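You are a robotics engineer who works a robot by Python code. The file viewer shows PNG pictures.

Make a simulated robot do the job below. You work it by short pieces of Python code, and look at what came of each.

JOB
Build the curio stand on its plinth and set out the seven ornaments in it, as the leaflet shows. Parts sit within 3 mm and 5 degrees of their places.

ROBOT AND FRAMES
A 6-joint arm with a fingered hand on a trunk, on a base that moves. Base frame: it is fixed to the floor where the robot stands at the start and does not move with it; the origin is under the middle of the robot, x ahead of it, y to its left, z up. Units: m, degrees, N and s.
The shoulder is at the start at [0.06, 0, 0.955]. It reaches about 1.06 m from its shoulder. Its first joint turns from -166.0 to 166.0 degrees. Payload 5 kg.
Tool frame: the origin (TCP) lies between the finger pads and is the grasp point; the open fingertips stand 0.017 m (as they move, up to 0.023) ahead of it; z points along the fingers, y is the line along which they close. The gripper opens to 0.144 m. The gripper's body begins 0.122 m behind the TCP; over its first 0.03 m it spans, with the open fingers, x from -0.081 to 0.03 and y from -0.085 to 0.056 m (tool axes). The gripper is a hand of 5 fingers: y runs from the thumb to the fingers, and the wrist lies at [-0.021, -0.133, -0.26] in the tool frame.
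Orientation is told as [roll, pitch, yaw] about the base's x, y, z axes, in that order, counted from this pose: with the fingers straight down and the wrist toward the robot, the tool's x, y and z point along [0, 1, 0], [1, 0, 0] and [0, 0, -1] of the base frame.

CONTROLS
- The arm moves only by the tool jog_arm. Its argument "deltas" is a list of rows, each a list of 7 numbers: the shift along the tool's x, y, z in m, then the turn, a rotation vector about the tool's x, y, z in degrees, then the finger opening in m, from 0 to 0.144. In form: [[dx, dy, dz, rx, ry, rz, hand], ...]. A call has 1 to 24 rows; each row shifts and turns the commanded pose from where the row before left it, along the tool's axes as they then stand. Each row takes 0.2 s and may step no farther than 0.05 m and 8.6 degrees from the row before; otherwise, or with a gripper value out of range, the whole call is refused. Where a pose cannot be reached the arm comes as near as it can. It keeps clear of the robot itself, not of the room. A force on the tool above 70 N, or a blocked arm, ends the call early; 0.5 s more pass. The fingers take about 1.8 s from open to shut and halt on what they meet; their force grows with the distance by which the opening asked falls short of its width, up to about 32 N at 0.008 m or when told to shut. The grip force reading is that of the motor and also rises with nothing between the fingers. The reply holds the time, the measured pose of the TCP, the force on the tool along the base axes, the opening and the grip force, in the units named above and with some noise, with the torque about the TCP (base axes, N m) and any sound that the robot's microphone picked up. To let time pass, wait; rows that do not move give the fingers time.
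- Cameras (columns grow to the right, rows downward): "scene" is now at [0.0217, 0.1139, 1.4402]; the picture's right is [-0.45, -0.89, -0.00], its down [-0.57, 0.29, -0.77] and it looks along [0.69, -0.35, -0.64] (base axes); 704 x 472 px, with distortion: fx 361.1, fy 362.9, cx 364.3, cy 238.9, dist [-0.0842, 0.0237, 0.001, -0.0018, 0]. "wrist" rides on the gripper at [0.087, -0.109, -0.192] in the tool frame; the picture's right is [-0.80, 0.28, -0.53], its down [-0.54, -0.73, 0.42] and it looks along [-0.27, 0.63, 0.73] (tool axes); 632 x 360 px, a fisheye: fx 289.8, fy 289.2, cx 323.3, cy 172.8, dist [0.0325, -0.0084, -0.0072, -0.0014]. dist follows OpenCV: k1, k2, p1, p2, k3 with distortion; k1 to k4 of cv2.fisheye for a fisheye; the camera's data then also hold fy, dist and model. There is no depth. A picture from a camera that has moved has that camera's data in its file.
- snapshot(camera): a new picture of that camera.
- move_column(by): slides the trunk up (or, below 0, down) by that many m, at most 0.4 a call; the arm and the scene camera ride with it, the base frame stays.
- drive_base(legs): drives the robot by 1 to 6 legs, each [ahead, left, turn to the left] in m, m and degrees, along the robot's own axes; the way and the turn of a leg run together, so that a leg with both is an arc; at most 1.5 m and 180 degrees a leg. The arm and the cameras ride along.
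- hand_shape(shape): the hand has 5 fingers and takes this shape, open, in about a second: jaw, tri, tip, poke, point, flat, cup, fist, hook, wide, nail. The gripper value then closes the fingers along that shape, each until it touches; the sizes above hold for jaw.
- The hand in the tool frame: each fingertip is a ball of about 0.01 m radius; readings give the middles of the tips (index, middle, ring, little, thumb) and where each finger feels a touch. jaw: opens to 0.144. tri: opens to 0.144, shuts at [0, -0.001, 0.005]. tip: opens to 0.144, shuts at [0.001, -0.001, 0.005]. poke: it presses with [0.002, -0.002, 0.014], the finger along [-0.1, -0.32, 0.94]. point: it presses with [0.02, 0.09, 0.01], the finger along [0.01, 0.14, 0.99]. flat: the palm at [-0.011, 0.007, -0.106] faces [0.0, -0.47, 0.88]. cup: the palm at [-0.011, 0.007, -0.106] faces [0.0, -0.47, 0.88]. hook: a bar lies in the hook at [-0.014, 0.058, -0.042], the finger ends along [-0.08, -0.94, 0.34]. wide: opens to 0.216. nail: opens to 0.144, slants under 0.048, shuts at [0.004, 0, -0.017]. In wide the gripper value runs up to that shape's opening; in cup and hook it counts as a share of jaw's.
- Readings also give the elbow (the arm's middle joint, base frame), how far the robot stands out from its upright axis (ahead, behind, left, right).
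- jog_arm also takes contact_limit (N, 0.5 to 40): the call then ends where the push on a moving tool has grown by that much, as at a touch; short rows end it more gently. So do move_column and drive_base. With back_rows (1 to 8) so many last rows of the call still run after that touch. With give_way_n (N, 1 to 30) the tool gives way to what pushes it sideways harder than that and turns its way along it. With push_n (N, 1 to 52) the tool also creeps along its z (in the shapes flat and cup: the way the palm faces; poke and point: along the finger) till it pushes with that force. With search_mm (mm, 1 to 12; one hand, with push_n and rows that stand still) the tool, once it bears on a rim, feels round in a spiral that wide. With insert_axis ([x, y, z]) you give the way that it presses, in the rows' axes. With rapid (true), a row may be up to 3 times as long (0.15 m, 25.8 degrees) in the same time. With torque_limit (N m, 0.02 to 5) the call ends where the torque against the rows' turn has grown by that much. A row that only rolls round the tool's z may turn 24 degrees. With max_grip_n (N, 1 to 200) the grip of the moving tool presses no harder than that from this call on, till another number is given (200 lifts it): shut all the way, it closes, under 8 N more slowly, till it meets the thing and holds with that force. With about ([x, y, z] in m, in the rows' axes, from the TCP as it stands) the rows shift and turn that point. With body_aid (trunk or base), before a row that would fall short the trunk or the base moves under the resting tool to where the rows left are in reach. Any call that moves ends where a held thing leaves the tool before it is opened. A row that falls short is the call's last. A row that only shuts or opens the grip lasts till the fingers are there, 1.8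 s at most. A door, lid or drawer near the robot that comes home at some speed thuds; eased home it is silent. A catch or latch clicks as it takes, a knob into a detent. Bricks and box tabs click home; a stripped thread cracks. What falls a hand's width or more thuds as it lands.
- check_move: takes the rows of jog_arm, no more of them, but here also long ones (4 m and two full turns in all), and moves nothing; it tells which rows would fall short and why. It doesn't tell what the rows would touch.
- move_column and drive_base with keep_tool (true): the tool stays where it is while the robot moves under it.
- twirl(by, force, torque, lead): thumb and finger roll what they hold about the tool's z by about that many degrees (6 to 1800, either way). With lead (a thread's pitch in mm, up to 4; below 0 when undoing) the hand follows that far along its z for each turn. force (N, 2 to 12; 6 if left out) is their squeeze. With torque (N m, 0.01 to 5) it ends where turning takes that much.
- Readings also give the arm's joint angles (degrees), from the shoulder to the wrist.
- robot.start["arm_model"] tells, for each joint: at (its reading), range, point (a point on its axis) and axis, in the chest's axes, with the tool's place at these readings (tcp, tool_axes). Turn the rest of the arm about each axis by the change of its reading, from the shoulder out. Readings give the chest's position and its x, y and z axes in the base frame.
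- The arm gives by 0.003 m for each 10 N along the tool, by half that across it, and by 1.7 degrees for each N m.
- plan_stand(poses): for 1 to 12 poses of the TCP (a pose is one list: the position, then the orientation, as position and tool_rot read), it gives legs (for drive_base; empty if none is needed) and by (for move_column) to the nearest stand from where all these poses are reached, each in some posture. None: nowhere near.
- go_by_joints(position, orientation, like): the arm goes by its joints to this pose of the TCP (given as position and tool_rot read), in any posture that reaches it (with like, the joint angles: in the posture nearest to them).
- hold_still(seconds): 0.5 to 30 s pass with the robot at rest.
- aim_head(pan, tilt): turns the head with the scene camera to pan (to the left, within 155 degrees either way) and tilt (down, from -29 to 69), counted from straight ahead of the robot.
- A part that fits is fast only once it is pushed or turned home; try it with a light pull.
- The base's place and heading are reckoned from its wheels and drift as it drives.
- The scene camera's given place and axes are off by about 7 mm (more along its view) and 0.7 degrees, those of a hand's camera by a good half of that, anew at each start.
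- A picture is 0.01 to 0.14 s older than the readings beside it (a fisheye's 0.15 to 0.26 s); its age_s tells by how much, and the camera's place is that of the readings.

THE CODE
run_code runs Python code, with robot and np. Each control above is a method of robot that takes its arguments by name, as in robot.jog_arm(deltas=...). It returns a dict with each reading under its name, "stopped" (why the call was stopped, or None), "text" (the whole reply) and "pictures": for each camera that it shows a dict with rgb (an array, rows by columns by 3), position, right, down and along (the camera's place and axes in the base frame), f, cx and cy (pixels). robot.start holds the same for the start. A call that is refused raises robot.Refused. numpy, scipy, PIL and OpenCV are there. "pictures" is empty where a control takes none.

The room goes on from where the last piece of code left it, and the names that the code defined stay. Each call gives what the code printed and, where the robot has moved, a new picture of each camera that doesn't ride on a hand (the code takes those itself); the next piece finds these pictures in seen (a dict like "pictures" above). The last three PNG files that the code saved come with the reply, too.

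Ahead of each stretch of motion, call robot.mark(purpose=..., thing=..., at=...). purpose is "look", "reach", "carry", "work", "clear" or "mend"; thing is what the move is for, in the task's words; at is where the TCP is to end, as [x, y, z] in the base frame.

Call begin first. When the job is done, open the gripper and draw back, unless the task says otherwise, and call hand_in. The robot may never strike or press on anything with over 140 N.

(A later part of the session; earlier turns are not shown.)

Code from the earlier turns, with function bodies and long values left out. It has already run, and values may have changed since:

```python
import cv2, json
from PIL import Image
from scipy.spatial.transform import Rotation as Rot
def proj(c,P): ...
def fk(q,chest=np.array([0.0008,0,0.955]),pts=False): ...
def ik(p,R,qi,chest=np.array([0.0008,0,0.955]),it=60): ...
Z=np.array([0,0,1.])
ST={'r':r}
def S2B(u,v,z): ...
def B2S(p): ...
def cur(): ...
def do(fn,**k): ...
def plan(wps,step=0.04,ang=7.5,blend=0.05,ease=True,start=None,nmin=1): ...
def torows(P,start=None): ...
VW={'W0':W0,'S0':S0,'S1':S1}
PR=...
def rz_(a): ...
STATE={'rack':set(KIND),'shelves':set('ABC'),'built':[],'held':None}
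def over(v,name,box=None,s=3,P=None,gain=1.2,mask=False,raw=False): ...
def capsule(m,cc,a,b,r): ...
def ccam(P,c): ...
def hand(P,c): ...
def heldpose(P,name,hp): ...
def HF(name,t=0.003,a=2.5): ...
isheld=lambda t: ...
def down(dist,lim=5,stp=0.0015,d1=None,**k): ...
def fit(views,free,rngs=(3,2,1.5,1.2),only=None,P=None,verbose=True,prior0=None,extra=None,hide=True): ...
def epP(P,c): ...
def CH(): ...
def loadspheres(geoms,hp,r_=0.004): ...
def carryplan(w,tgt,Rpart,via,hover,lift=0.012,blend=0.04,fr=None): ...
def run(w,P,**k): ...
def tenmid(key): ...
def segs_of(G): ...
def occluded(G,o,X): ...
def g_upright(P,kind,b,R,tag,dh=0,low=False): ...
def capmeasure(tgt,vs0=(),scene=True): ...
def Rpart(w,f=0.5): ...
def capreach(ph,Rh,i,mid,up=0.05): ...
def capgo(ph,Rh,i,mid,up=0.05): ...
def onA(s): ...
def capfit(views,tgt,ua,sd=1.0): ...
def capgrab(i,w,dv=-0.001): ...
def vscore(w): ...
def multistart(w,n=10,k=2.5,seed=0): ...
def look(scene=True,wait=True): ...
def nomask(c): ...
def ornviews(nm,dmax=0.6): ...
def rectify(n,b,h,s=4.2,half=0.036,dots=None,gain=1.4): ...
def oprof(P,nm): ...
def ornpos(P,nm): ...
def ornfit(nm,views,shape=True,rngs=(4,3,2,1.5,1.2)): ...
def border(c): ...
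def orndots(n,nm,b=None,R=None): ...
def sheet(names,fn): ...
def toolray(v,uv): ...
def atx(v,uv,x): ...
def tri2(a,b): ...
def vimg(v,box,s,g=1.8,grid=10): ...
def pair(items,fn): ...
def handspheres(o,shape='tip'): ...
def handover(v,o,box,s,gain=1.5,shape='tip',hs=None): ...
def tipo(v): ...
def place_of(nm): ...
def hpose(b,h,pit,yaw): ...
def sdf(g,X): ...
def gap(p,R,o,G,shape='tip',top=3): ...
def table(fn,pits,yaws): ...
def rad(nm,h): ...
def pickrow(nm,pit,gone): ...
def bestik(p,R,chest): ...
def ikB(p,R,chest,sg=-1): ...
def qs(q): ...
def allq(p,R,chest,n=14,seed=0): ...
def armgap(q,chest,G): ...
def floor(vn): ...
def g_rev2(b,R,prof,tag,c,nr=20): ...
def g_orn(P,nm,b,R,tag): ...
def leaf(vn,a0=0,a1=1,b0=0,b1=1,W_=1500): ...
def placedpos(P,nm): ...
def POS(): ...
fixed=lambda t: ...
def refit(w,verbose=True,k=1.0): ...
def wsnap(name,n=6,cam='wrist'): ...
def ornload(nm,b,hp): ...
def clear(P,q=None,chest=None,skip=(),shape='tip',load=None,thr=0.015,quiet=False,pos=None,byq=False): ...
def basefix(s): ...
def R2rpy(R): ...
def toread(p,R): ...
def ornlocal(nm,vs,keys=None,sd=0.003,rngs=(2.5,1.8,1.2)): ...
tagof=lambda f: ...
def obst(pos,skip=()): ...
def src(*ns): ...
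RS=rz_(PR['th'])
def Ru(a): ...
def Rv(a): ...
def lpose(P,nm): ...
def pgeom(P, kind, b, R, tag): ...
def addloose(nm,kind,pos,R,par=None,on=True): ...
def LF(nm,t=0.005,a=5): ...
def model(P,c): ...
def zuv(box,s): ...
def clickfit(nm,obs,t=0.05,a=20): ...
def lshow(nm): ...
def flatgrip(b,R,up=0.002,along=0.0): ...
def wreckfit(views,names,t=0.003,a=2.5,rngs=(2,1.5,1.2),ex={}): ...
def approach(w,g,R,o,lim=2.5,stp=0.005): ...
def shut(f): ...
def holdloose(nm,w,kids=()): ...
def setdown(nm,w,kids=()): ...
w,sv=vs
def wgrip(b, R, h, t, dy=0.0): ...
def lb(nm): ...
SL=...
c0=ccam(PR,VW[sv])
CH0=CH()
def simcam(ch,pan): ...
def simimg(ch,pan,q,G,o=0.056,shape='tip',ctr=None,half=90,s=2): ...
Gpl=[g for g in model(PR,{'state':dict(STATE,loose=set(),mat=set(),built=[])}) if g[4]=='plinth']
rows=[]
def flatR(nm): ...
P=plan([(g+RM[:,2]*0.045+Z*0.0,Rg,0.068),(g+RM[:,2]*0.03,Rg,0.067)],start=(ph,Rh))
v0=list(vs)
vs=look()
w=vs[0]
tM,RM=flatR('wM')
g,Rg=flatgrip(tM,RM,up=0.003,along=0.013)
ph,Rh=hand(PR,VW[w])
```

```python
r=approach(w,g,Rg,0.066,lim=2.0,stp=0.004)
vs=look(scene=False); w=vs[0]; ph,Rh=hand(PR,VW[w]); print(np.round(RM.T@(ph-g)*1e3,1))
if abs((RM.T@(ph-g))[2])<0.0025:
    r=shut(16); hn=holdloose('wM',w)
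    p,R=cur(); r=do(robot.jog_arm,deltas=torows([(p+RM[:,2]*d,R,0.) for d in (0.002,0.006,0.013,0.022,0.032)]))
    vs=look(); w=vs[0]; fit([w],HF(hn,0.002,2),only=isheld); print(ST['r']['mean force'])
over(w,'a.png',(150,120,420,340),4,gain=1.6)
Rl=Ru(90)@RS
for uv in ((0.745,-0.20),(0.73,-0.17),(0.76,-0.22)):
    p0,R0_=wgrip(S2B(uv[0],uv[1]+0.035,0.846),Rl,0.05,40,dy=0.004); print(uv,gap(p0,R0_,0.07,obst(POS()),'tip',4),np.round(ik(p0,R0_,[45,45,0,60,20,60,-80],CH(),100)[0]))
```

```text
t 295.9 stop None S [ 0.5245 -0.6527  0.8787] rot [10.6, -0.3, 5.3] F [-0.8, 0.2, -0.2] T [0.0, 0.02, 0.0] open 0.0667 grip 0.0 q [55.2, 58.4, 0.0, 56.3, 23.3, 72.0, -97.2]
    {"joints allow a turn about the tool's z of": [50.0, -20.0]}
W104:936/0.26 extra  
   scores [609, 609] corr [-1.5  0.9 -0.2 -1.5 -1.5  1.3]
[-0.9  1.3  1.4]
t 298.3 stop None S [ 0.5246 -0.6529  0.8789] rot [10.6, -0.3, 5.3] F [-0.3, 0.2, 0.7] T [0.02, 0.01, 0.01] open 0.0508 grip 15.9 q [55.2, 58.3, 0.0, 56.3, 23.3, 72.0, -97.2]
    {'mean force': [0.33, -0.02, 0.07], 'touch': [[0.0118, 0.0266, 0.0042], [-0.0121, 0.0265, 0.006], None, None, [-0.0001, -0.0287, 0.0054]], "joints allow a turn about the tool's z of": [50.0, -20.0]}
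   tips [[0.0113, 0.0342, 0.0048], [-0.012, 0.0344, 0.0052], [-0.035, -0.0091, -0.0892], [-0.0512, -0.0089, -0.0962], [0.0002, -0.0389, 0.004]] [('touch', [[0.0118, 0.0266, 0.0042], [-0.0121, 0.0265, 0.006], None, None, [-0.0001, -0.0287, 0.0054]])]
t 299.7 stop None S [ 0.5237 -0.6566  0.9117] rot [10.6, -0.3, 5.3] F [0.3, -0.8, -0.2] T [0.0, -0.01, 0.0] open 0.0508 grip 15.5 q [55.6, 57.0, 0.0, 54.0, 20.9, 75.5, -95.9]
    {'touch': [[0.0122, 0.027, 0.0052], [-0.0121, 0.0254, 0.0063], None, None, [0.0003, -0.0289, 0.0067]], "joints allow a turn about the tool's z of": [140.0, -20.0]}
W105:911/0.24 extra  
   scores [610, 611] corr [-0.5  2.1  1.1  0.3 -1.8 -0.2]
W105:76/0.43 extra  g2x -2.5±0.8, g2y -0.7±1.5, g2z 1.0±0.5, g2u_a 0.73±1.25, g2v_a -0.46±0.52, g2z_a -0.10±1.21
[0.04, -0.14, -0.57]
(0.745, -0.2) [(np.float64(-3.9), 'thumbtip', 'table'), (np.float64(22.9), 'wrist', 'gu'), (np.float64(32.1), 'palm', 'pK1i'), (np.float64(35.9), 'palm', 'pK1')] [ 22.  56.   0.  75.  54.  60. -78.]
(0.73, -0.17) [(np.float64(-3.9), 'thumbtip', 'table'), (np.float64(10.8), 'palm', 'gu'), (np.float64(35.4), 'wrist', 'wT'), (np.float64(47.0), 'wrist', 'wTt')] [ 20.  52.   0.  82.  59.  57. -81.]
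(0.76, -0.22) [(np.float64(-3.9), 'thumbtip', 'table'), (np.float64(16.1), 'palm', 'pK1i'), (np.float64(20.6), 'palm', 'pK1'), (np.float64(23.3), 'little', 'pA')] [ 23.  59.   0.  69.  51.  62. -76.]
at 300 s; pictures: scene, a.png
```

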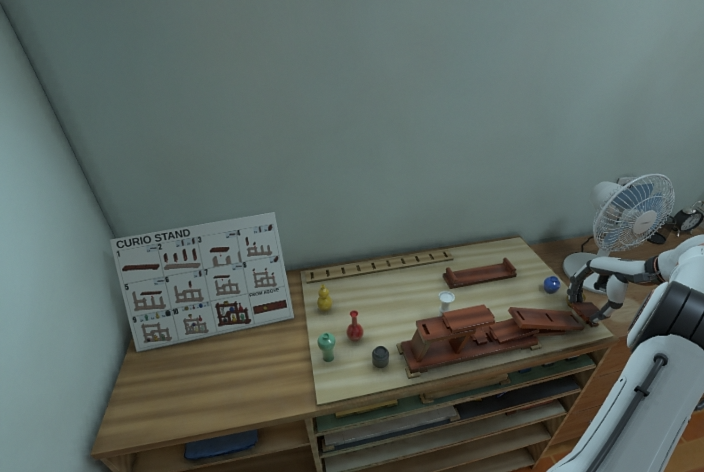

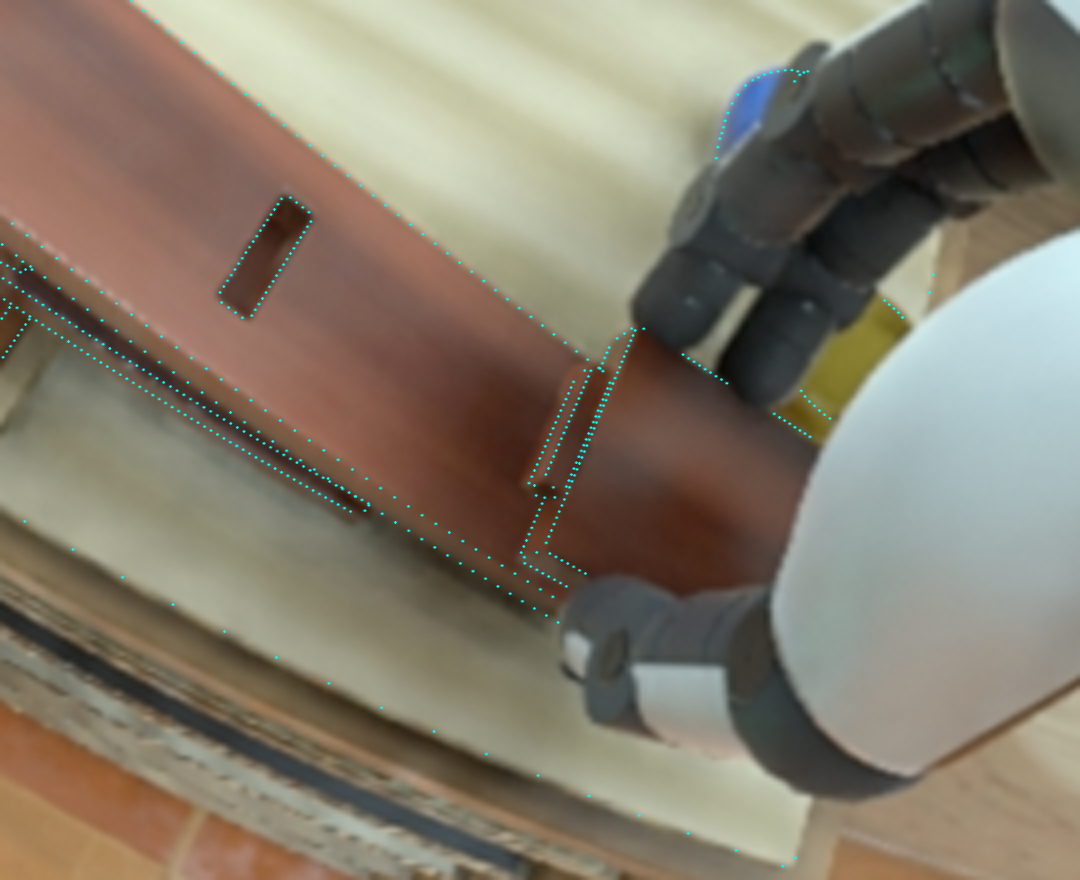

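```python
bA,RA=lpose(PR,'pA'); Rl=Ru(90)@rz_(np.degrees(np.arctan2(RA[1,0],RA[0,0])))
Rl=RA@RS.T@Ru(90)@RS
tgt=bA+RA@np.array([0,0.042+0.035,0.006])
ph,Rh=hand(PR,VW[w]); b,Rb=heldpose(PR,hn,(ph,Rh))
P=carryplan(w,tgt,Rl,[b+Z*0.035,tgt+Z*0.06],0.008,lift=0.008)
ld=loadspheres(ST['geom'](PR,b,Rb),(ph,Rh))
q,best,em=clear([(p,R,0.056) for p,R,o in P],shape='tri',load=ld,thr=0.03)
assert min(v[0] for v in best.values())>0.002
robot.mark(purpose='mend',thing='middle upright, set aside',at=[float(x) for x in P[-1][0]-Z*0.008])
run(w,P)
vs=look(); w=vs[0]; ph,Rh=hand(PR,VW[w]); b,Rb=heldpose(PR,hn,(ph,Rh)); print(np.round(B2S(b-tgt)*1e3,1))
over(w,'a.png',(150,100,420,340),4,gain=1.6)
```

```text
n 14 ik err 0.0000 q end [ 24  56   0  59  19  41 -60] q4 52..64 q5 15..23 q6 41..77 q7 -95..-59 max step 5 | load/pA 8@13, thumb/pA 10@13, load/pK1 10@13, index/pA 12@13, load/pK1i 12@13, middle/pA 12@13, load/pK1b 17@13, index/pK1 18@13, index/pK1i 18@13, load/table 22@13, thumb/table 22@13, index/table 22@13, middle/table 22@13, thumb/pK1 27@13, thumb/pK1i 28@13, middle/gold 29@0, load/gold 30@0
t 304.1 stop None S [ 0.7762 -0.4308  0.877 ] rot [-0.7, 0.3, 5.4] F [0.2, 0.6, 0.5] T [0.01, 0.01, 0.01] open 0.0506 grip 16.4 q [24.8, 55.4, 0.0, 60.4, 20.1, 40.5, -61.5]
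    {'touch': [[0.0125, 0.0266, 0.0043], [-0.0122, 0.0273, 0.0057], None, None, [-0.0013, -0.0286, 0.006]], "joints allow a turn about the tool's z of": [10.0, -30.0]}
W106:342/0.38 extra  
   scores [213, 214] corr [-2.8  2.5  1.6  0.1 -2.4  0.7]
[ 0.6 -0.3  6.9]
at 305 s; pictures: scene, a.png
```

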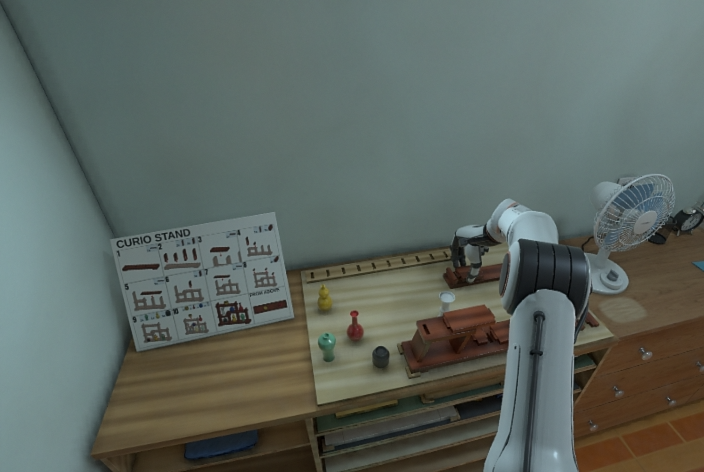

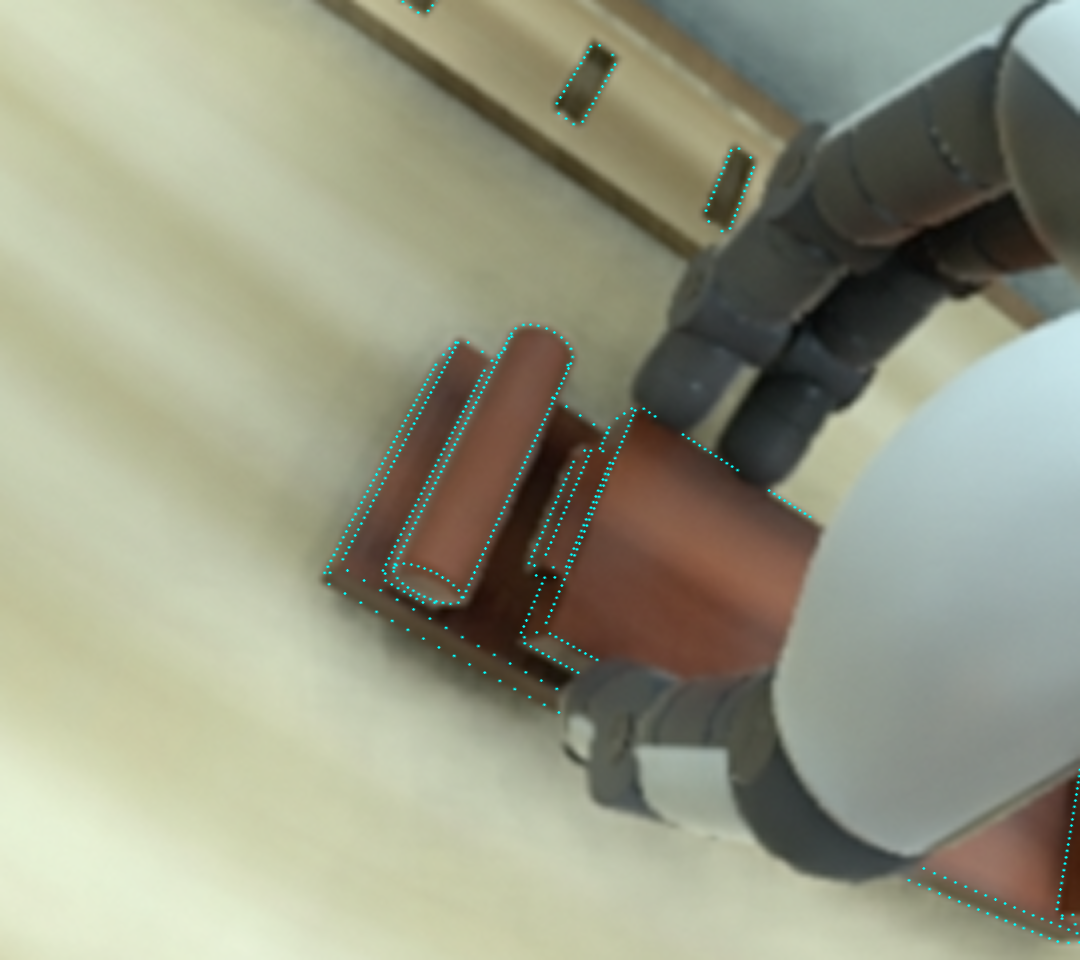

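```python
r=down(0.012,lim=2.5,stp=0.002)
vs=look(scene=False); w=vs[0]; b,Rb=setdown('M',w); print(np.round(B2S(b-tgt)*1e3,1))
c_=B2S(b+Rb[:,2]*0.035); addloose('pM','M',(c_[0],c_[1],0.8597),Rl)
r=do(robot.jog_arm,deltas=[[0]*6+[0.072]]); ST['o']=0.072
bB,RB=lpose(PR,'xB'); g,Rg=flatgrip(bB,RB,up=0.003); ph,Rh=hand(PR,VW[w])
robot.mark(purpose='mend',thing='fallen long shelf',at=[float(x) for x in g])
P=plan([(ph+Z*0.085,Rh,0.074),(g+RB[:,2]*0.085,Rg,0.076),(g+RB[:,2]*0.04,Rg,0.076)],start=(ph,Rh))
q,best,em=clear(P,shape='tri',thr=0.02); print(gap(g,Rg,0.074,obst(POS()),'tri',4))
run(w,P)
vs=look(); w=vs[0]
wreckfit(vs,['wK4','xB','x3','w4','pM'])
bB,RB=lpose(PR,'xB'); g,Rg=flatgrip(bB,RB,up=0.003); ph,Rh=hand(PR,VW[w]); print(np.round(RB.T@(ph-g)*1e3,1),np.round(np.degrees(Rot.from_matrix(Rg.T@Rh).as_rotvec()),2))
over(w,'a.png',(20,60,420,340),3,gain=1.6); over(vs[1],'b.png',(430,250,630,370),6,gain=1.6)
```

```text
t 306.2 stop stopped in row 6: the force on the tool changed by as much as was asked; the commanded pose now lies on the row's line, as far along as the tool got S [ 0.7769 -0.4295  0.8705] rot [-0.8, 0.3, 5.5] F [-0.3, 0.0, 1.3] T [-0.02, 0.04, -0.01] open 0.0506 grip 16.3 q [24.8, 55.7, 0.0, 60.8, 20.8, 39.7, -62.0]
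    {'touch': [[0.0117, 0.026, 0.005], [-0.012, 0.0264, 0.006], None, None, [-0.0005, -0.0301, 0.0058]], "joints allow a turn about the tool's z of": [10.0, -30.0], 'stopped in row 6': "the force on the tool changed by as much as was asked; the commanded pose now lies on the row's line, as far along as the tool got"}
    moved [-0.3  1.5 -4.8]
W107:328/0.39 extra  
   scores [200, 202] corr [-2.6  2.3  1.  -1.  -2.7 -0.3]
[-0.7 -0.3  1.1]
t 308.4 stop None S [ 0.7768 -0.4296  0.8701] rot [-0.6, 0.3, 5.5] F [-0.2, -0.2, -0.7] T [-0.04, 0.01, 0.0] open 0.0713 grip 0.0 q [24.8, 55.7, 0.0, 60.9, 20.9, 39.7, -62.0]
    {'mean force': [0.19, 0.0, 0.5], "joints allow a turn about the tool's z of": [10.0, -30.0]}
n 11 ik err 0.0000 q end [ 52  50   0  65  23  78 -93] q4 58..65 q5 15..23 q6 41..80 q7 -92..-58 max step 6 | thumb/pM 18@0, index/pM 19@0, middle/pM 19@0
[(np.float64(8.0), 'thumbtip', 'xB'), (np.float64(22.1), 'middletip', 'w4'), (np.float64(30.4), 'indextip', 'x3'), (np.float64(34.2), 'middletip', 'table')]
t 311.1 stop None S [ 0.5332 -0.5757  0.9327] rot [19.4, 0.5, 5.5] F [0.2, -0.8, 0.4] T [0.01, -0.01, 0.02] open 0.0745 grip 0.1 q [52.7, 49.9, 0.0, 65.2, 22.8, 78.0, -93.1]
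    {"joints allow a turn about the tool's z of": [140.0, -30.0]}
W108:1217/0.32 extra  
   scores [780, 780] corr [-0.9  1.7 -0.3  1.1 -1.5  0.2]
   wK4 K at [ 536.8 -695.3  847.2] x [ 0.999 -0.027 -0.021] y [0.023 0.053 0.998] z [-0.025 -0.998  0.054]
   xB B at [ 535.3 -560.2  891.2] x [ 1.    -0.002  0.004] y [0.001 0.945 0.326] z [-0.005 -0.326  0.945]
   x3 T at [ 533.4 -457.6  878.7] x [0.999 0.041 0.016] y [-0.02   0.11   0.994] z [ 0.039 -0.993  0.111]
   w4 T at [ 537.1 -549.3  857.1] x [0.998 0.059 0.029] y [-0.011 -0.284  0.959] z [ 0.065 -0.957 -0.283]
   pM M at [ 775.8 -447.1  859.7] x [1.    0.008 0.006] y [-0.006 -0.002  1.   ] z [ 0.008 -1.    -0.002]
[-1.2 -1.6 42.1] [ 0.43  0.08 -0.2 ]
at 312 s; pictures: scene, a.png, b.png
```

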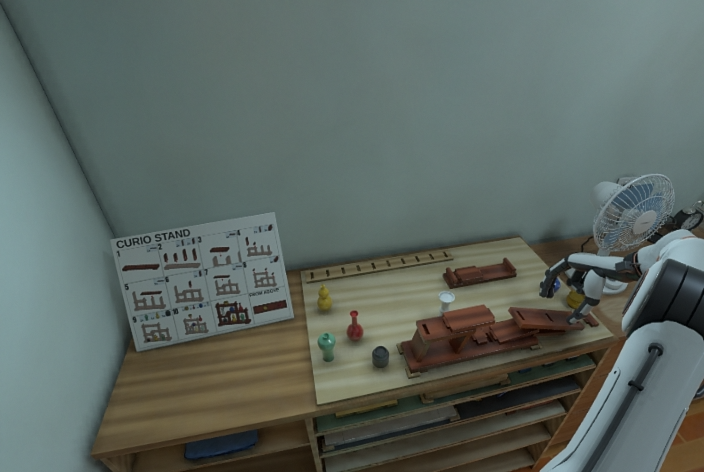

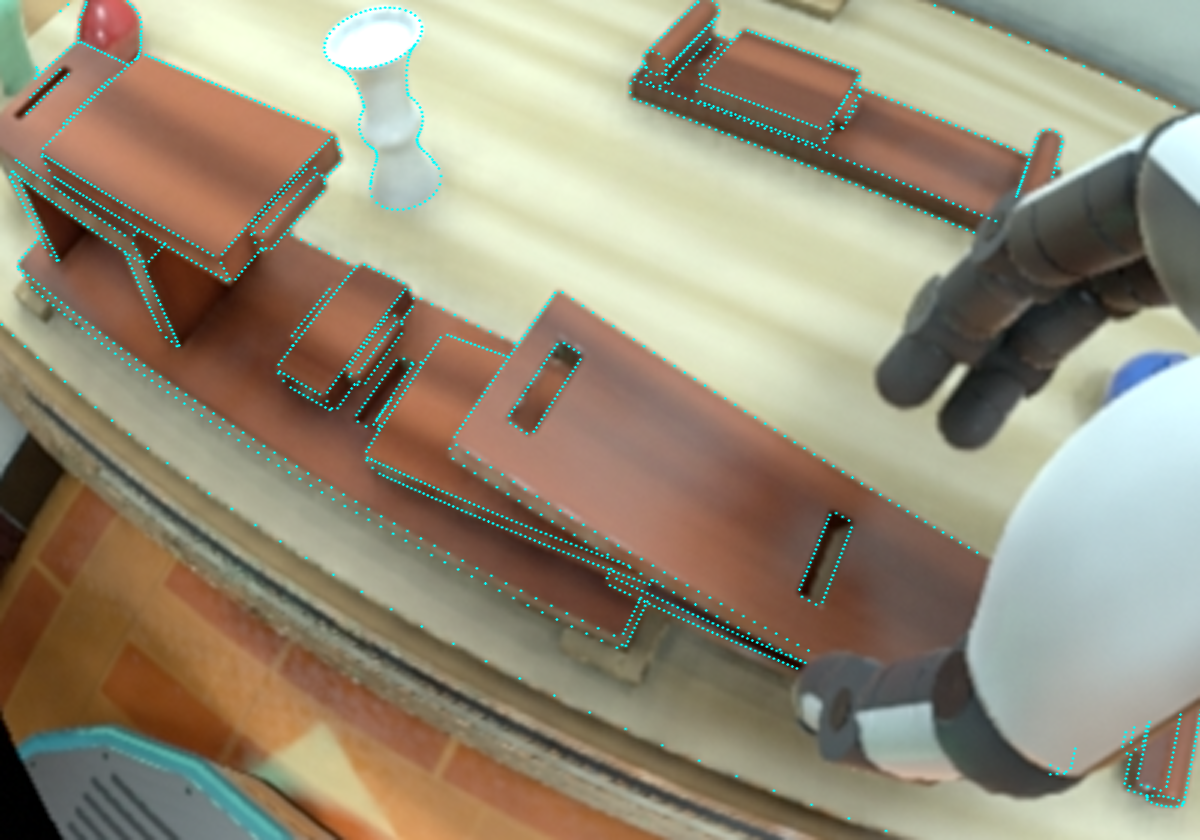

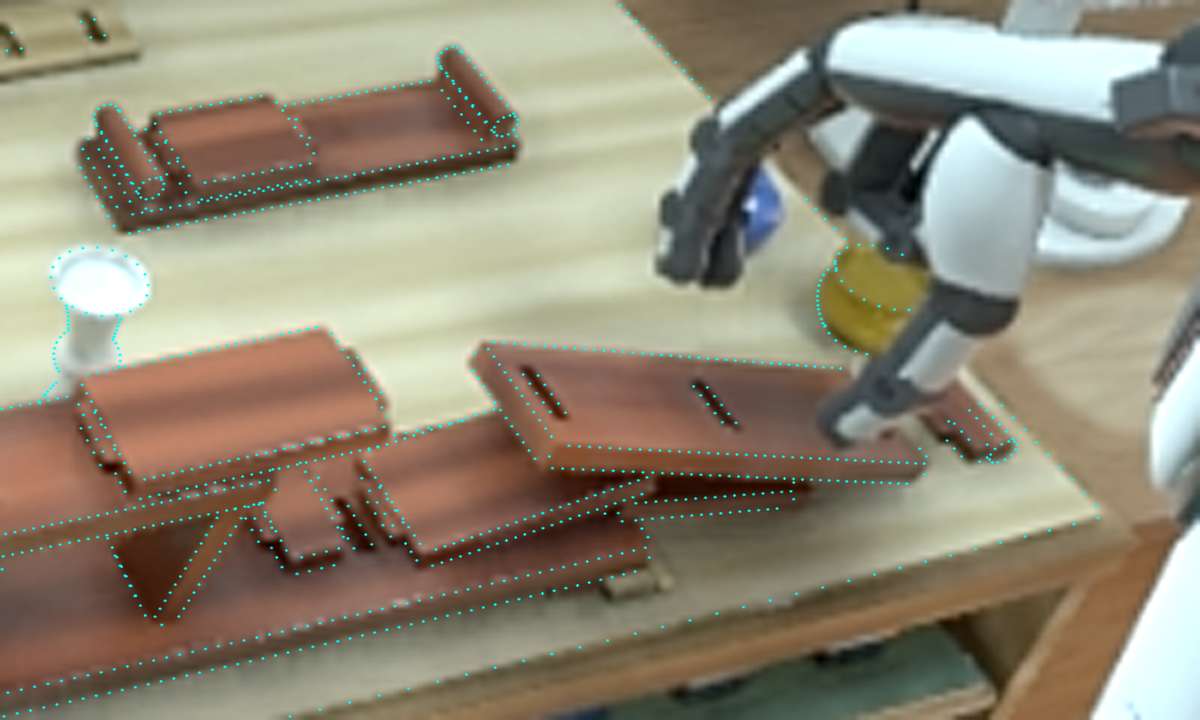

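```python
g,Rg=flatgrip(bB,RB,up=0.003); g=g+RB[:,0]*0.0007
r=approach(w,g,Rg,0.074,lim=2.5)
vs=look(scene=False); w=vs[0]; ph,Rh=hand(PR,VW[w]); print(np.round(RB.T@(ph-g)*1e3,1))
if abs((RB.T@(ph-g))[2])<0.002:
    r=shut(20); hn=holdloose('xB',w)
    p,R=cur(); r=do(robot.jog_arm,deltas=torows([(p+RB[:,2]*d,R,0.) for d in (0.002,0.005,0.011,0.019,0.029,0.040)]))
    vs=look(); w=vs[0]; fit([w],HF(hn,0.002,2),only=isheld); print(ST['r']['mean force'])
over(w,'a.png',(20,60,420,340),3,gain=1.6); over(vs[1],'b.png',(430,250,630,370),6,gain=1.6)
```

```text
t 314.2 stop None S [ 0.5368 -0.5594  0.8925] rot [19.3, 0.3, 5.1] F [-0.2, -0.7, 0.2] T [0.0, -0.01, 0.02] open 0.0742 grip 0.0 q [51.8, 50.5, 0.0, 70.3, 27.5, 72.0, -94.8]
    {"joints allow a turn about the tool's z of": [150.0, -40.0]}
W109:1264/0.29 extra  
   scores [807, 807] corr [-1.5  0.7 -0.6  2.1 -1.5  0.3]
[ 1.7  1.  -1.5]
t 316.3 stop None S [ 0.5373 -0.557   0.891 ] rot [19.3, 0.3, 5.1] F [0.3, -0.3, -0.4] T [-0.07, 0.0, -0.02] open 0.0543 grip 20.0 q [51.7, 50.4, 0.0, 70.6, 27.7, 71.8, -94.9]
    {'mean force': [0.03, -0.03, -0.21], 'touch': [[0.0117, 0.0276, 0.0048], [-0.0124, 0.0278, 0.0045], None, None, [-0.0001, -0.0321, 0.0044]], "joints allow a turn about the tool's z of": [150.0, -40.0]}
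   tips [[0.0119, 0.0357, 0.0049], [-0.0133, 0.0359, 0.0053], [-0.0347, -0.0097, -0.0838], [-0.0511, -0.0107, -0.0918], [0.0007, -0.04, 0.0042]] [('touch', [[0.0117, 0.0276, 0.0048], [-0.0124, 0.0278, 0.0045], None, None, [-0.0001, -0.0321, 0.0044]])]
t 317.9 stop None S [ 0.5361 -0.5711  0.9308] rot [19.2, 0.2, 5.1] F [0.8, -0.1, -2.1] T [-0.01, -0.02, 0.0] open 0.0531 grip 19.8 q [52.4, 49.3, 0.0, 66.7, 24.0, 76.6, -92.9]
    {'touch': [[0.0121, 0.0275, 0.0052], [-0.0118, 0.0279, 0.0047], None, None, [-0.001, -0.0318, 0.0037]], "joints allow a turn about the tool's z of": [140.0, -30.0]}
W110:1042/0.31 extra  
   scores [654, 654] corr [-1.   2.3 -1.   0.6 -2.   0.4]
W110:183/0.34 extra  g3x 0.4±0.2, g3y -1.5±0.1, g3z 0.7±0.4, g3u_a 0.02±0.36, g3v_a -0.65±0.61, g3z_a 0.06±0.18
[-0.36, -0.11, -1.79]
at 318 s; pictures: scene, a.png, b.png
```

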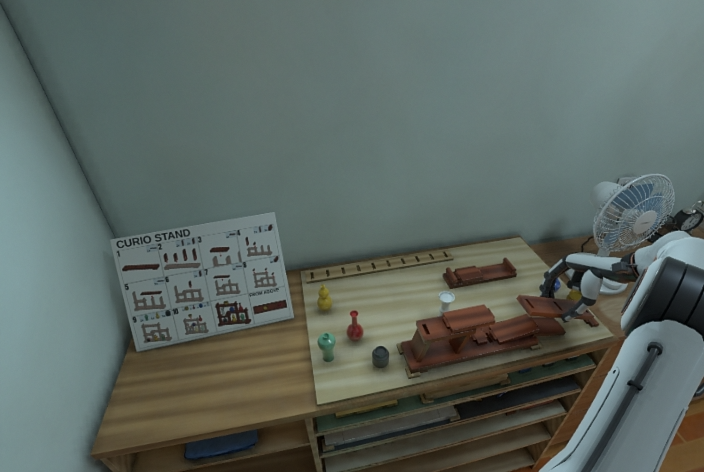

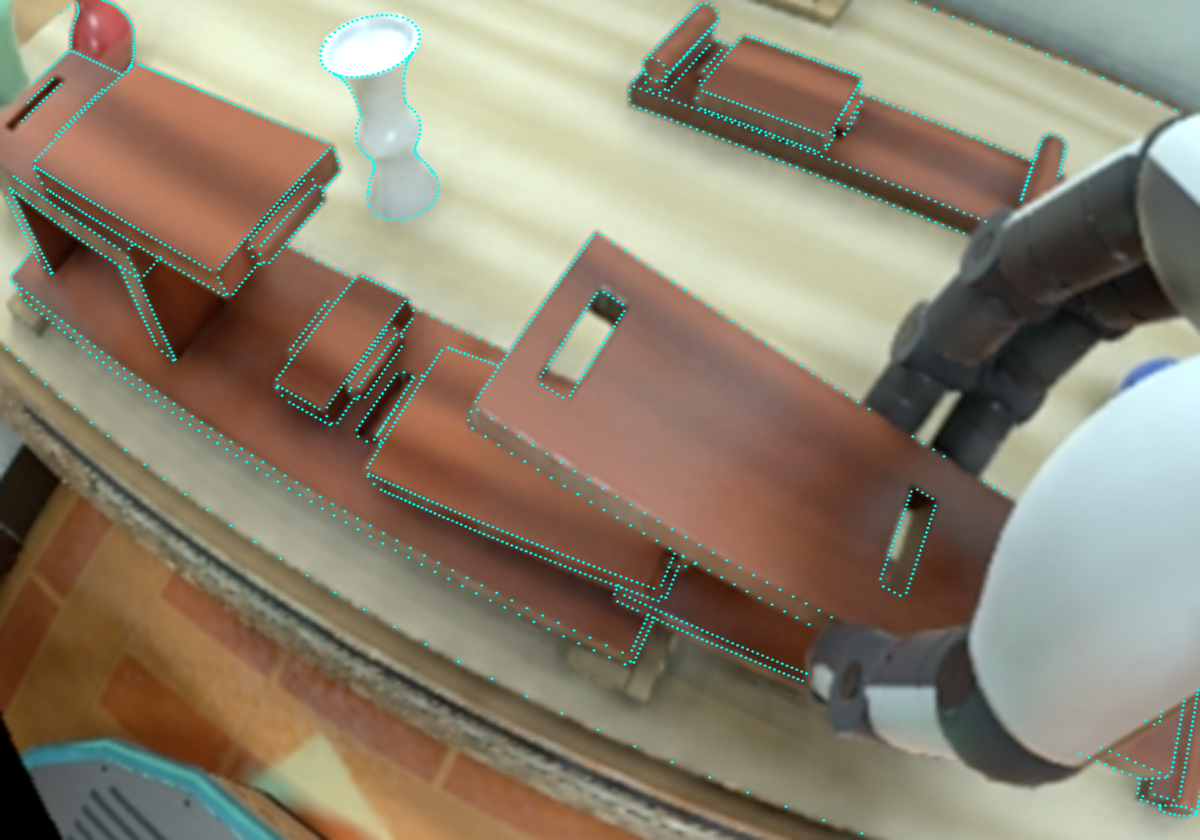

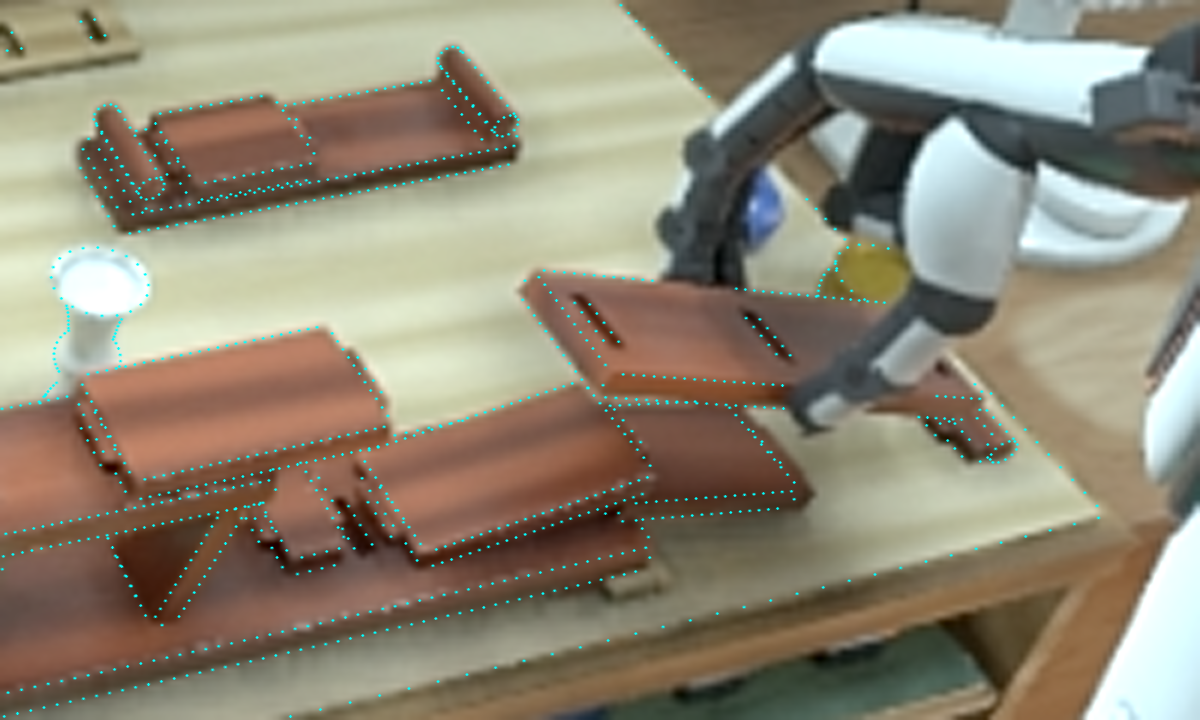

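```python
ph,Rh=hand(PR,VW[w]); b,Rb=heldpose(PR,hn,(ph,Rh)); print(np.round(Rh.T@(b-ph)*1e3,1))
tB=S2B(0.678,-0.49,0.8537)
P=carryplan(w,tB,RS,[b+Z*0.012,tB+Z*0.07],0.010,lift=0.004)
ld=loadspheres(ST['geom'](PR,b,Rb),(ph,Rh))
q,best,em=clear([(p,R,0.056) for p,R,o in P],shape='tri',load=ld,thr=0.03)
assert min(v[0] for v in best.values())>0.002
robot.mark(purpose='mend',thing='long shelf, set aside on the mat',at=[float(x) for x in P[-1][0]-Z*0.008])
run(w,P)
r=down(0.014,lim=2.5,stp=0.002)
vs=look(); w=vs[0]; ph,Rh=hand(PR,VW[w]); b,Rb=heldpose(PR,hn,(ph,Rh)); print(np.round(B2S(b)*1e3,1),ST['r']['mean force'])
over(w,'a.png',None,2,gain=1.4)
```

```text
[-2.6 -2.8  0.9]
n 9 ik err 0.0000 q end [ 33  48   0  75  30  40 -78] q4 65..74 q5 23..30 q6 39..77 q7 -92..-74 max step 8 | middle/table 8@8, index/table 8@8, thumb/table 9@8, index/pM 11@8, load/table 11@8, middle/pA 16@8, index/pA 16@8, middle/pM 16@8, load/gold 21@0, index/pMt 24@8, middle/pMt 25@8, thumb/x3 29@4
t 320.8 stop None S [ 0.6805 -0.4854  0.8643] rot [0.1, 1.2, 4.8] F [0.0, -0.3, -1.8] T [-0.03, -0.01, 0.01] open 0.0515 grip 19.3 q [33.2, 48.2, 0.0, 74.9, 30.1, 39.3, -77.4]
    {'touch': [[0.0129, 0.0285, 0.006], [-0.0125, 0.0282, 0.0045], None, None, [-0.0004, -0.0315, 0.004]], "joints allow a turn about the tool's z of": [20.0, -50.0]}
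t 322.3 stop stopped in row 5: the force on the tool changed by as much as was asked; the commanded pose now lies on the row's line, as far along as the tool got S [ 0.6795 -0.4865  0.8577] rot [0.2, 1.2, 4.8] F [-0.4, -0.3, -2.0] T [0.03, -0.05, -0.02] open 0.0521 grip 20.0 q [33.2, 48.8, 0.0, 75.2, 31.2, 38.6, -78.3]
    {'touch': [[0.0123, 0.0274, 0.0069], [-0.0121, 0.0277, 0.0054], None, None, [-0.0001, -0.0316, 0.0035]], "joints allow a turn about the tool's z of": [20.0, -50.0], 'stopped in row 5': "the force on the tool changed by as much as was asked; the commanded pose now lies on the row's line, as far along as the tool got"}
    moved [-1.  -1.1 -6.6]
W111:474/0.38 extra  
   scores [271, 271] corr [-0.4  1.7  2.   1.  -0.8  0. ]
[ 677.8 -490.2  857.2] [-0.16, -0.05, -1.92]
at 323 s; pictures: scene, a.png
```

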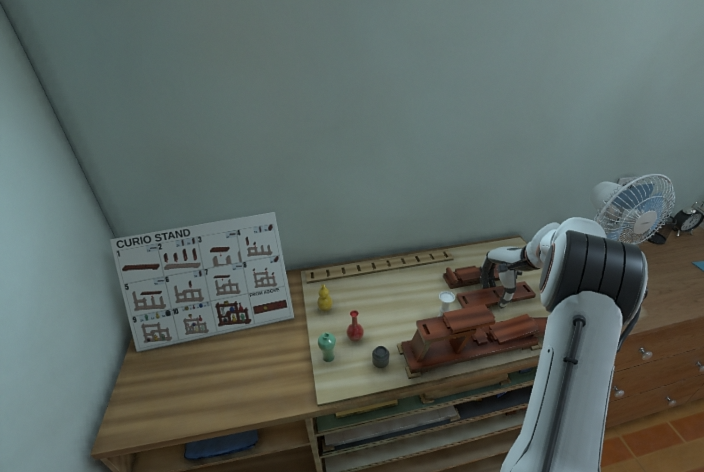

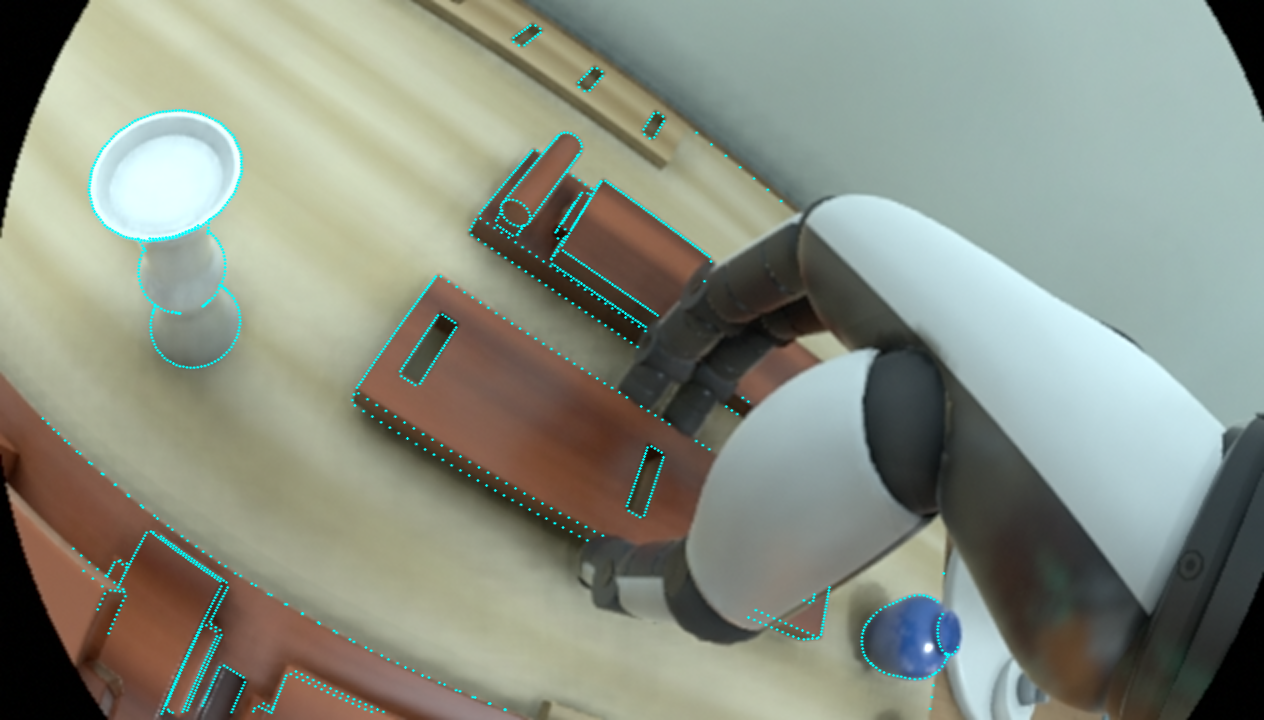

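```python
def faceimg(v,cen,ex,ey,wx,wy,s=5000):
    c=VW[v]; cc=ccam(epP(PR,c) if False else PR,c); xs=np.arange(-wx,wx,1/s); ys=np.arange(wy,-wy,-1/s)
    X=cen+xs[None,:,None]*ex+ys[:,None,None]*ey; uv=proj(cc,X.reshape(-1,3)).reshape(len(ys),len(xs),2).astype(np.float32)
    return cv2.remap(np.float32(c['rgb']),uv[...,0],uv[...,1],cv2.INTER_CUBIC)
def facecands(tags,sgn,axis=1):
    out=[]
    for v,c in VW.items():
        if 'state' not in c or c.get('model')!='fisheye' or 'mask' not in c: continue
        try: G=model(PR,c)
        except Exception: continue
        for g in G:
            if g[0]=='box' and (g[4] in tags or (g[4]=='held' and c['state'].get('hname') in tags)):
                cc=ccam(PR,c); n=g[2][:,axis]*sgn; cen=g[1]+n*g[3][axis]; d=cc['position']-cen; L=np.linalg.norm(d)
                if d@n<=0: continue
                X=np.array([cen+n*.0006+g[2][:,0]*g[3][0]*a+g[2][:,2]*g[3][2]*b for a in np.linspace(-.9,.9,5) for b in (-.7,0,.7)]); uv=proj(cc,X)
                ok=(uv[:,0]>0)&(uv[:,0]<631)&(uv[:,1]>0)&(uv[:,1]<359); ok[ok]=c['mask'][np.int32(uv[ok,1]),np.int32(uv[ok,0])]==0
                if ok.any(): ok[ok]=~occluded(G,cc['position'],X[ok])
                out.append((ok.mean()**2*(d@n)/L**3,v,g,cen))
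    return sorted(out,key=lambda o:-o[0])
def facesheet(items,fn,hh=0.016):
    rows=[]
    for lab,lst in items:
        T=[]
        for sc,v,g,cen in lst[:4]:
            im=faceimg(v,cen,g[2][:,0],g[2][:,2],0.031,hh); m=im[15:-15,25:-25].mean(); im=np.uint8(np.clip((im/m-1)*2.0*110+110,0,255)).copy()
            cv2.putText(im,'%s %s %.1f'%(lab,v,sc),(4,12),0,0.45,(255,255,0),1); T.append(np.pad(im,((0,4),(0,4),(0,0))))
        while T and len(T)<4: T.append(np.zeros_like(T[0]))
        if T: rows.append(np.concatenate(T,1))
    Image.fromarray(np.concatenate(rows,0)).save(fn)
facesheet([('now up',facecands(('wS',),1)),('old left',facecands(('US','r4','h4'),1)),('old right',facecands(('US','r4','h4'),-1))],'a.png')
facesheet([('UT now up',facecands(('wT',),1)),('old left',facecands(('UT','r1','h1'),1)),('old right',facecands(('UT','r1','h1'),-1))],'b.png',hh=0.03)
```

```text
at 323 s; pictures: a.png, b.png
```

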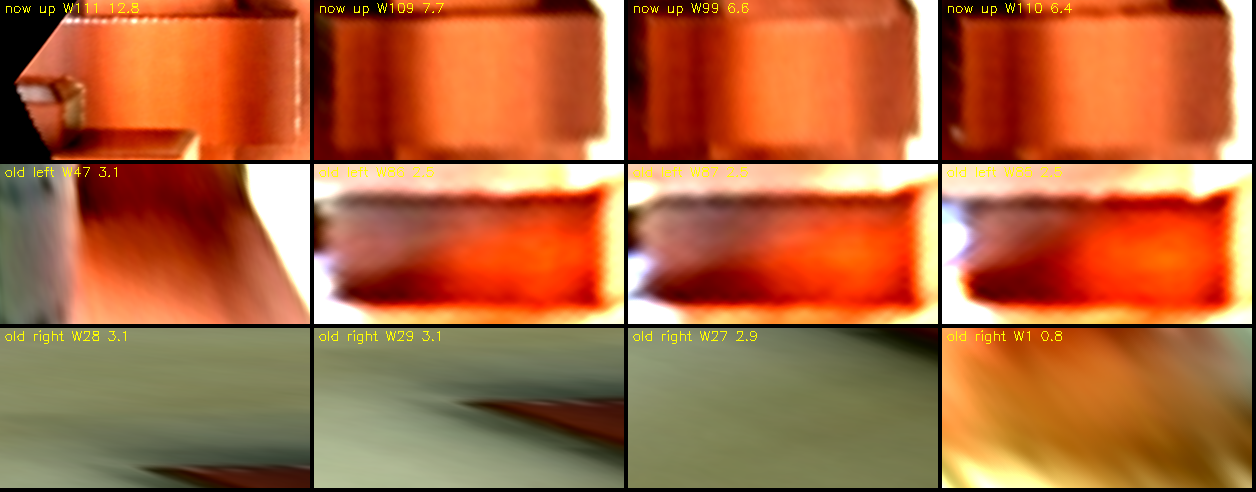

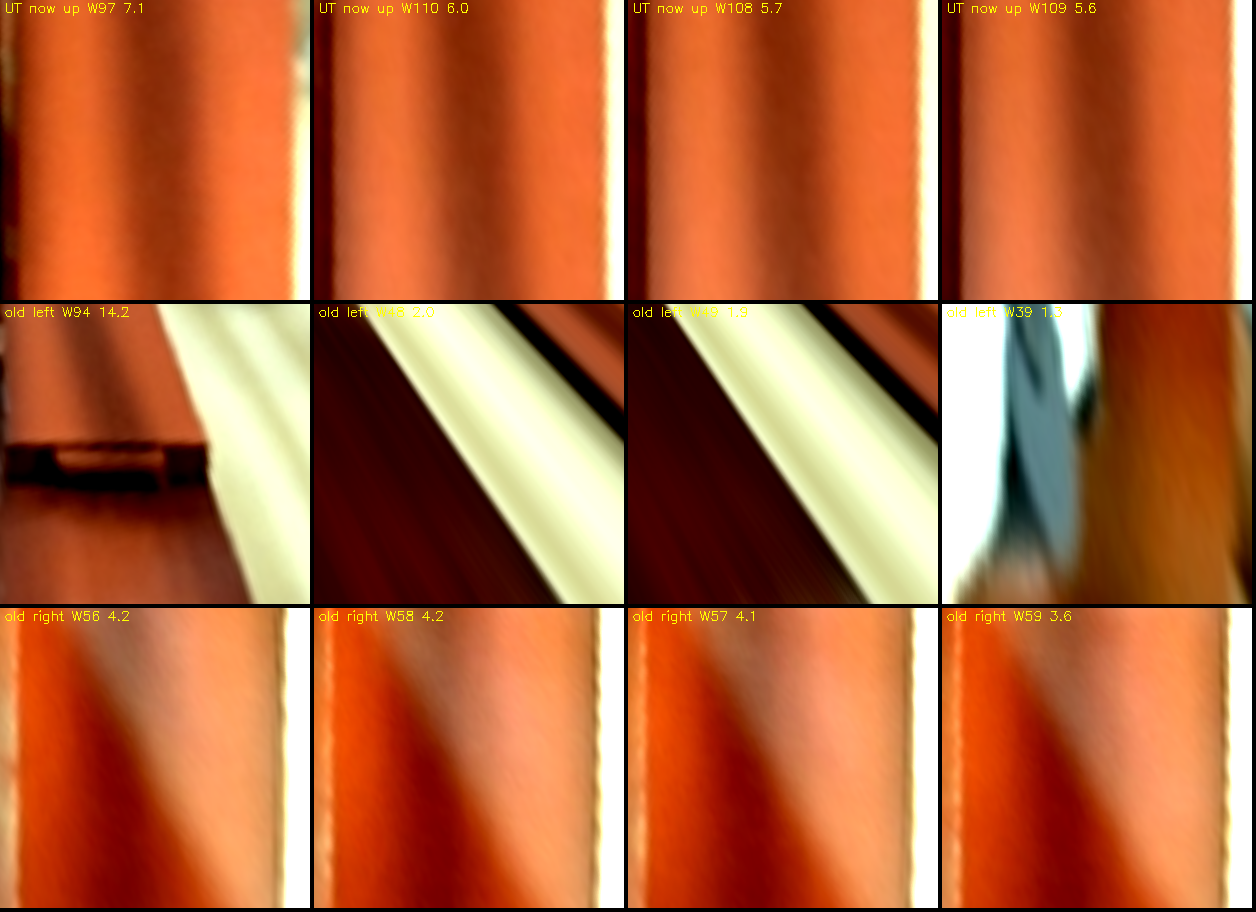

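```python
cl=[c for c in facecands(('US','r4','h4'),1) if c[1]!='W94']; cr=[c for c in facecands(('US','r4','h4'),-1) if c[1]!='W94']
print([(c[1],c[2][4],round(c[0],1)) for c in cl[:40]]); print([(c[1],c[2][4],round(c[0],1)) for c in cr[:24]])
facesheet([('L',cl[i:i+4]) for i in range(0,32,4)],'a.png')
facesheet([('R',cr[i:i+4]) for i in range(0,24,4)],'b.png')
```

```text
[('W47', 'US', np.float64(3.1)), ('W86', 'US', np.float64(2.5)), ('W87', 'US', np.float64(2.5)), ('W85', 'US', np.float64(2.5)), ('W52', 'US', np.float64(2.4)), ('W41', 'US', np.float64(2.3)), ('W40', 'US', np.float64(2.3)), ('W61', 'US', np.float64(2.3)), ('W39', 'US', np.float64(2.2)), ('W12', 'r4', np.float64(2.2)), ('W60', 'US', np.float64(2.0)), ('W13', 'r4', np.float64(2.0)), ('W33', 'r4', np.float64(1.9)), ('W37', 'held', np.float64(0.8)), ('W35', 'held', np.float64(0.8)), ('W38', 'held', np.float64(0.8)), ('W36', 'held', np.float64(0.8)), ('W26', 'r4', np.float64(0.4)), ('W25', 'r4', np.float64(0.3)), ('W24', 'r4', np.float64(0.3)), ('W49', 'US', np.float64(0.0)), ('W70', 'US', np.float64(0.0)), ('W69', 'US', np.float64(0.0)), ('W68', 'US', np.float64(0.0)), ('W71', 'US', np.float64(0.0)), ('W42', 'US', np.float64(0.0)), ('W43', 'US', np.float64(0.0)), ('W44', 'US', np.float64(0.0)), ('W45', 'US', np.float64(0.0)), ('W46', 'US', np.float64(0.0)), ('W48', 'US', np.float64(0.0)), ('W63', 'US', np.float64(0.0)), ('W65', 'US', np.float64(0.0)), ('W66', 'US', np.float64(0.0)), ('W67', 'US', np.float64(0.0)), ('W72', 'US', np.float64(0.0)), ('W73', 'US', np.float64(0.0)), ('W74', 'US', np.float64(0.0)), ('W78', 'US', np.float64(0.0)), ('W79', 'US', np.float64(0.0))]
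[('W28', 'r4', np.float64(3.1)), ('W29', 'r4', np.float64(3.1)), ('W27', 'r4', np.float64(2.9)), ('W1', 'r4', np.float64(0.8)), ('W0', 'r4', np.float64(0.3)), ('W19', 'r4', np.float64(0.2)), ('W30', 'r4', np.float64(0.1)), ('W32', 'r4', np.float64(0.1)), ('W31', 'r4', np.float64(0.1)), ('W56', 'US', np.float64(0.1)), ('W57', 'US', np.float64(0.1)), ('W20', 'r4', np.float64(0.0)), ('W59', 'US', np.float64(0.0)), ('W58', 'US', np.float64(0.0)), ('W21', 'r4', np.float64(0.0)), ('W2', 'r4', np.float64(0.0)), ('W3', 'r4', np.float64(0.0)), ('W4', 'r4', np.float64(0.0)), ('W5', 'r4', np.float64(0.0)), ('W6', 'r4', np.float64(0.0)), ('W7', 'r4', np.float64(0.0)), ('W8', 'r4', np.float64(0.0)), ('W9', 'r4', np.float64(0.0)), ('W10', 'r4', np.float64(0.0))]
code197:26: RuntimeWarning: invalid value encountered in divide
  im=faceimg(v,cen,g[2][:,0],g[2][:,2],0.031,hh); m=im[15:-15,25:-25].mean(); im=np.uint8(np.clip((im/m-1)*2.0*110+110,0,255)).copy()
code197:26: RuntimeWarning: invalid value encountered in cast
  im=faceimg(v,cen,g[2][:,0],g[2][:,2],0.031,hh); m=im[15:-15,25:-25].mean(); im=np.uint8(np.clip((im/m-1)*2.0*110+110,0,255)).copy()
at 323 s; pictures: a.png, b.png
```

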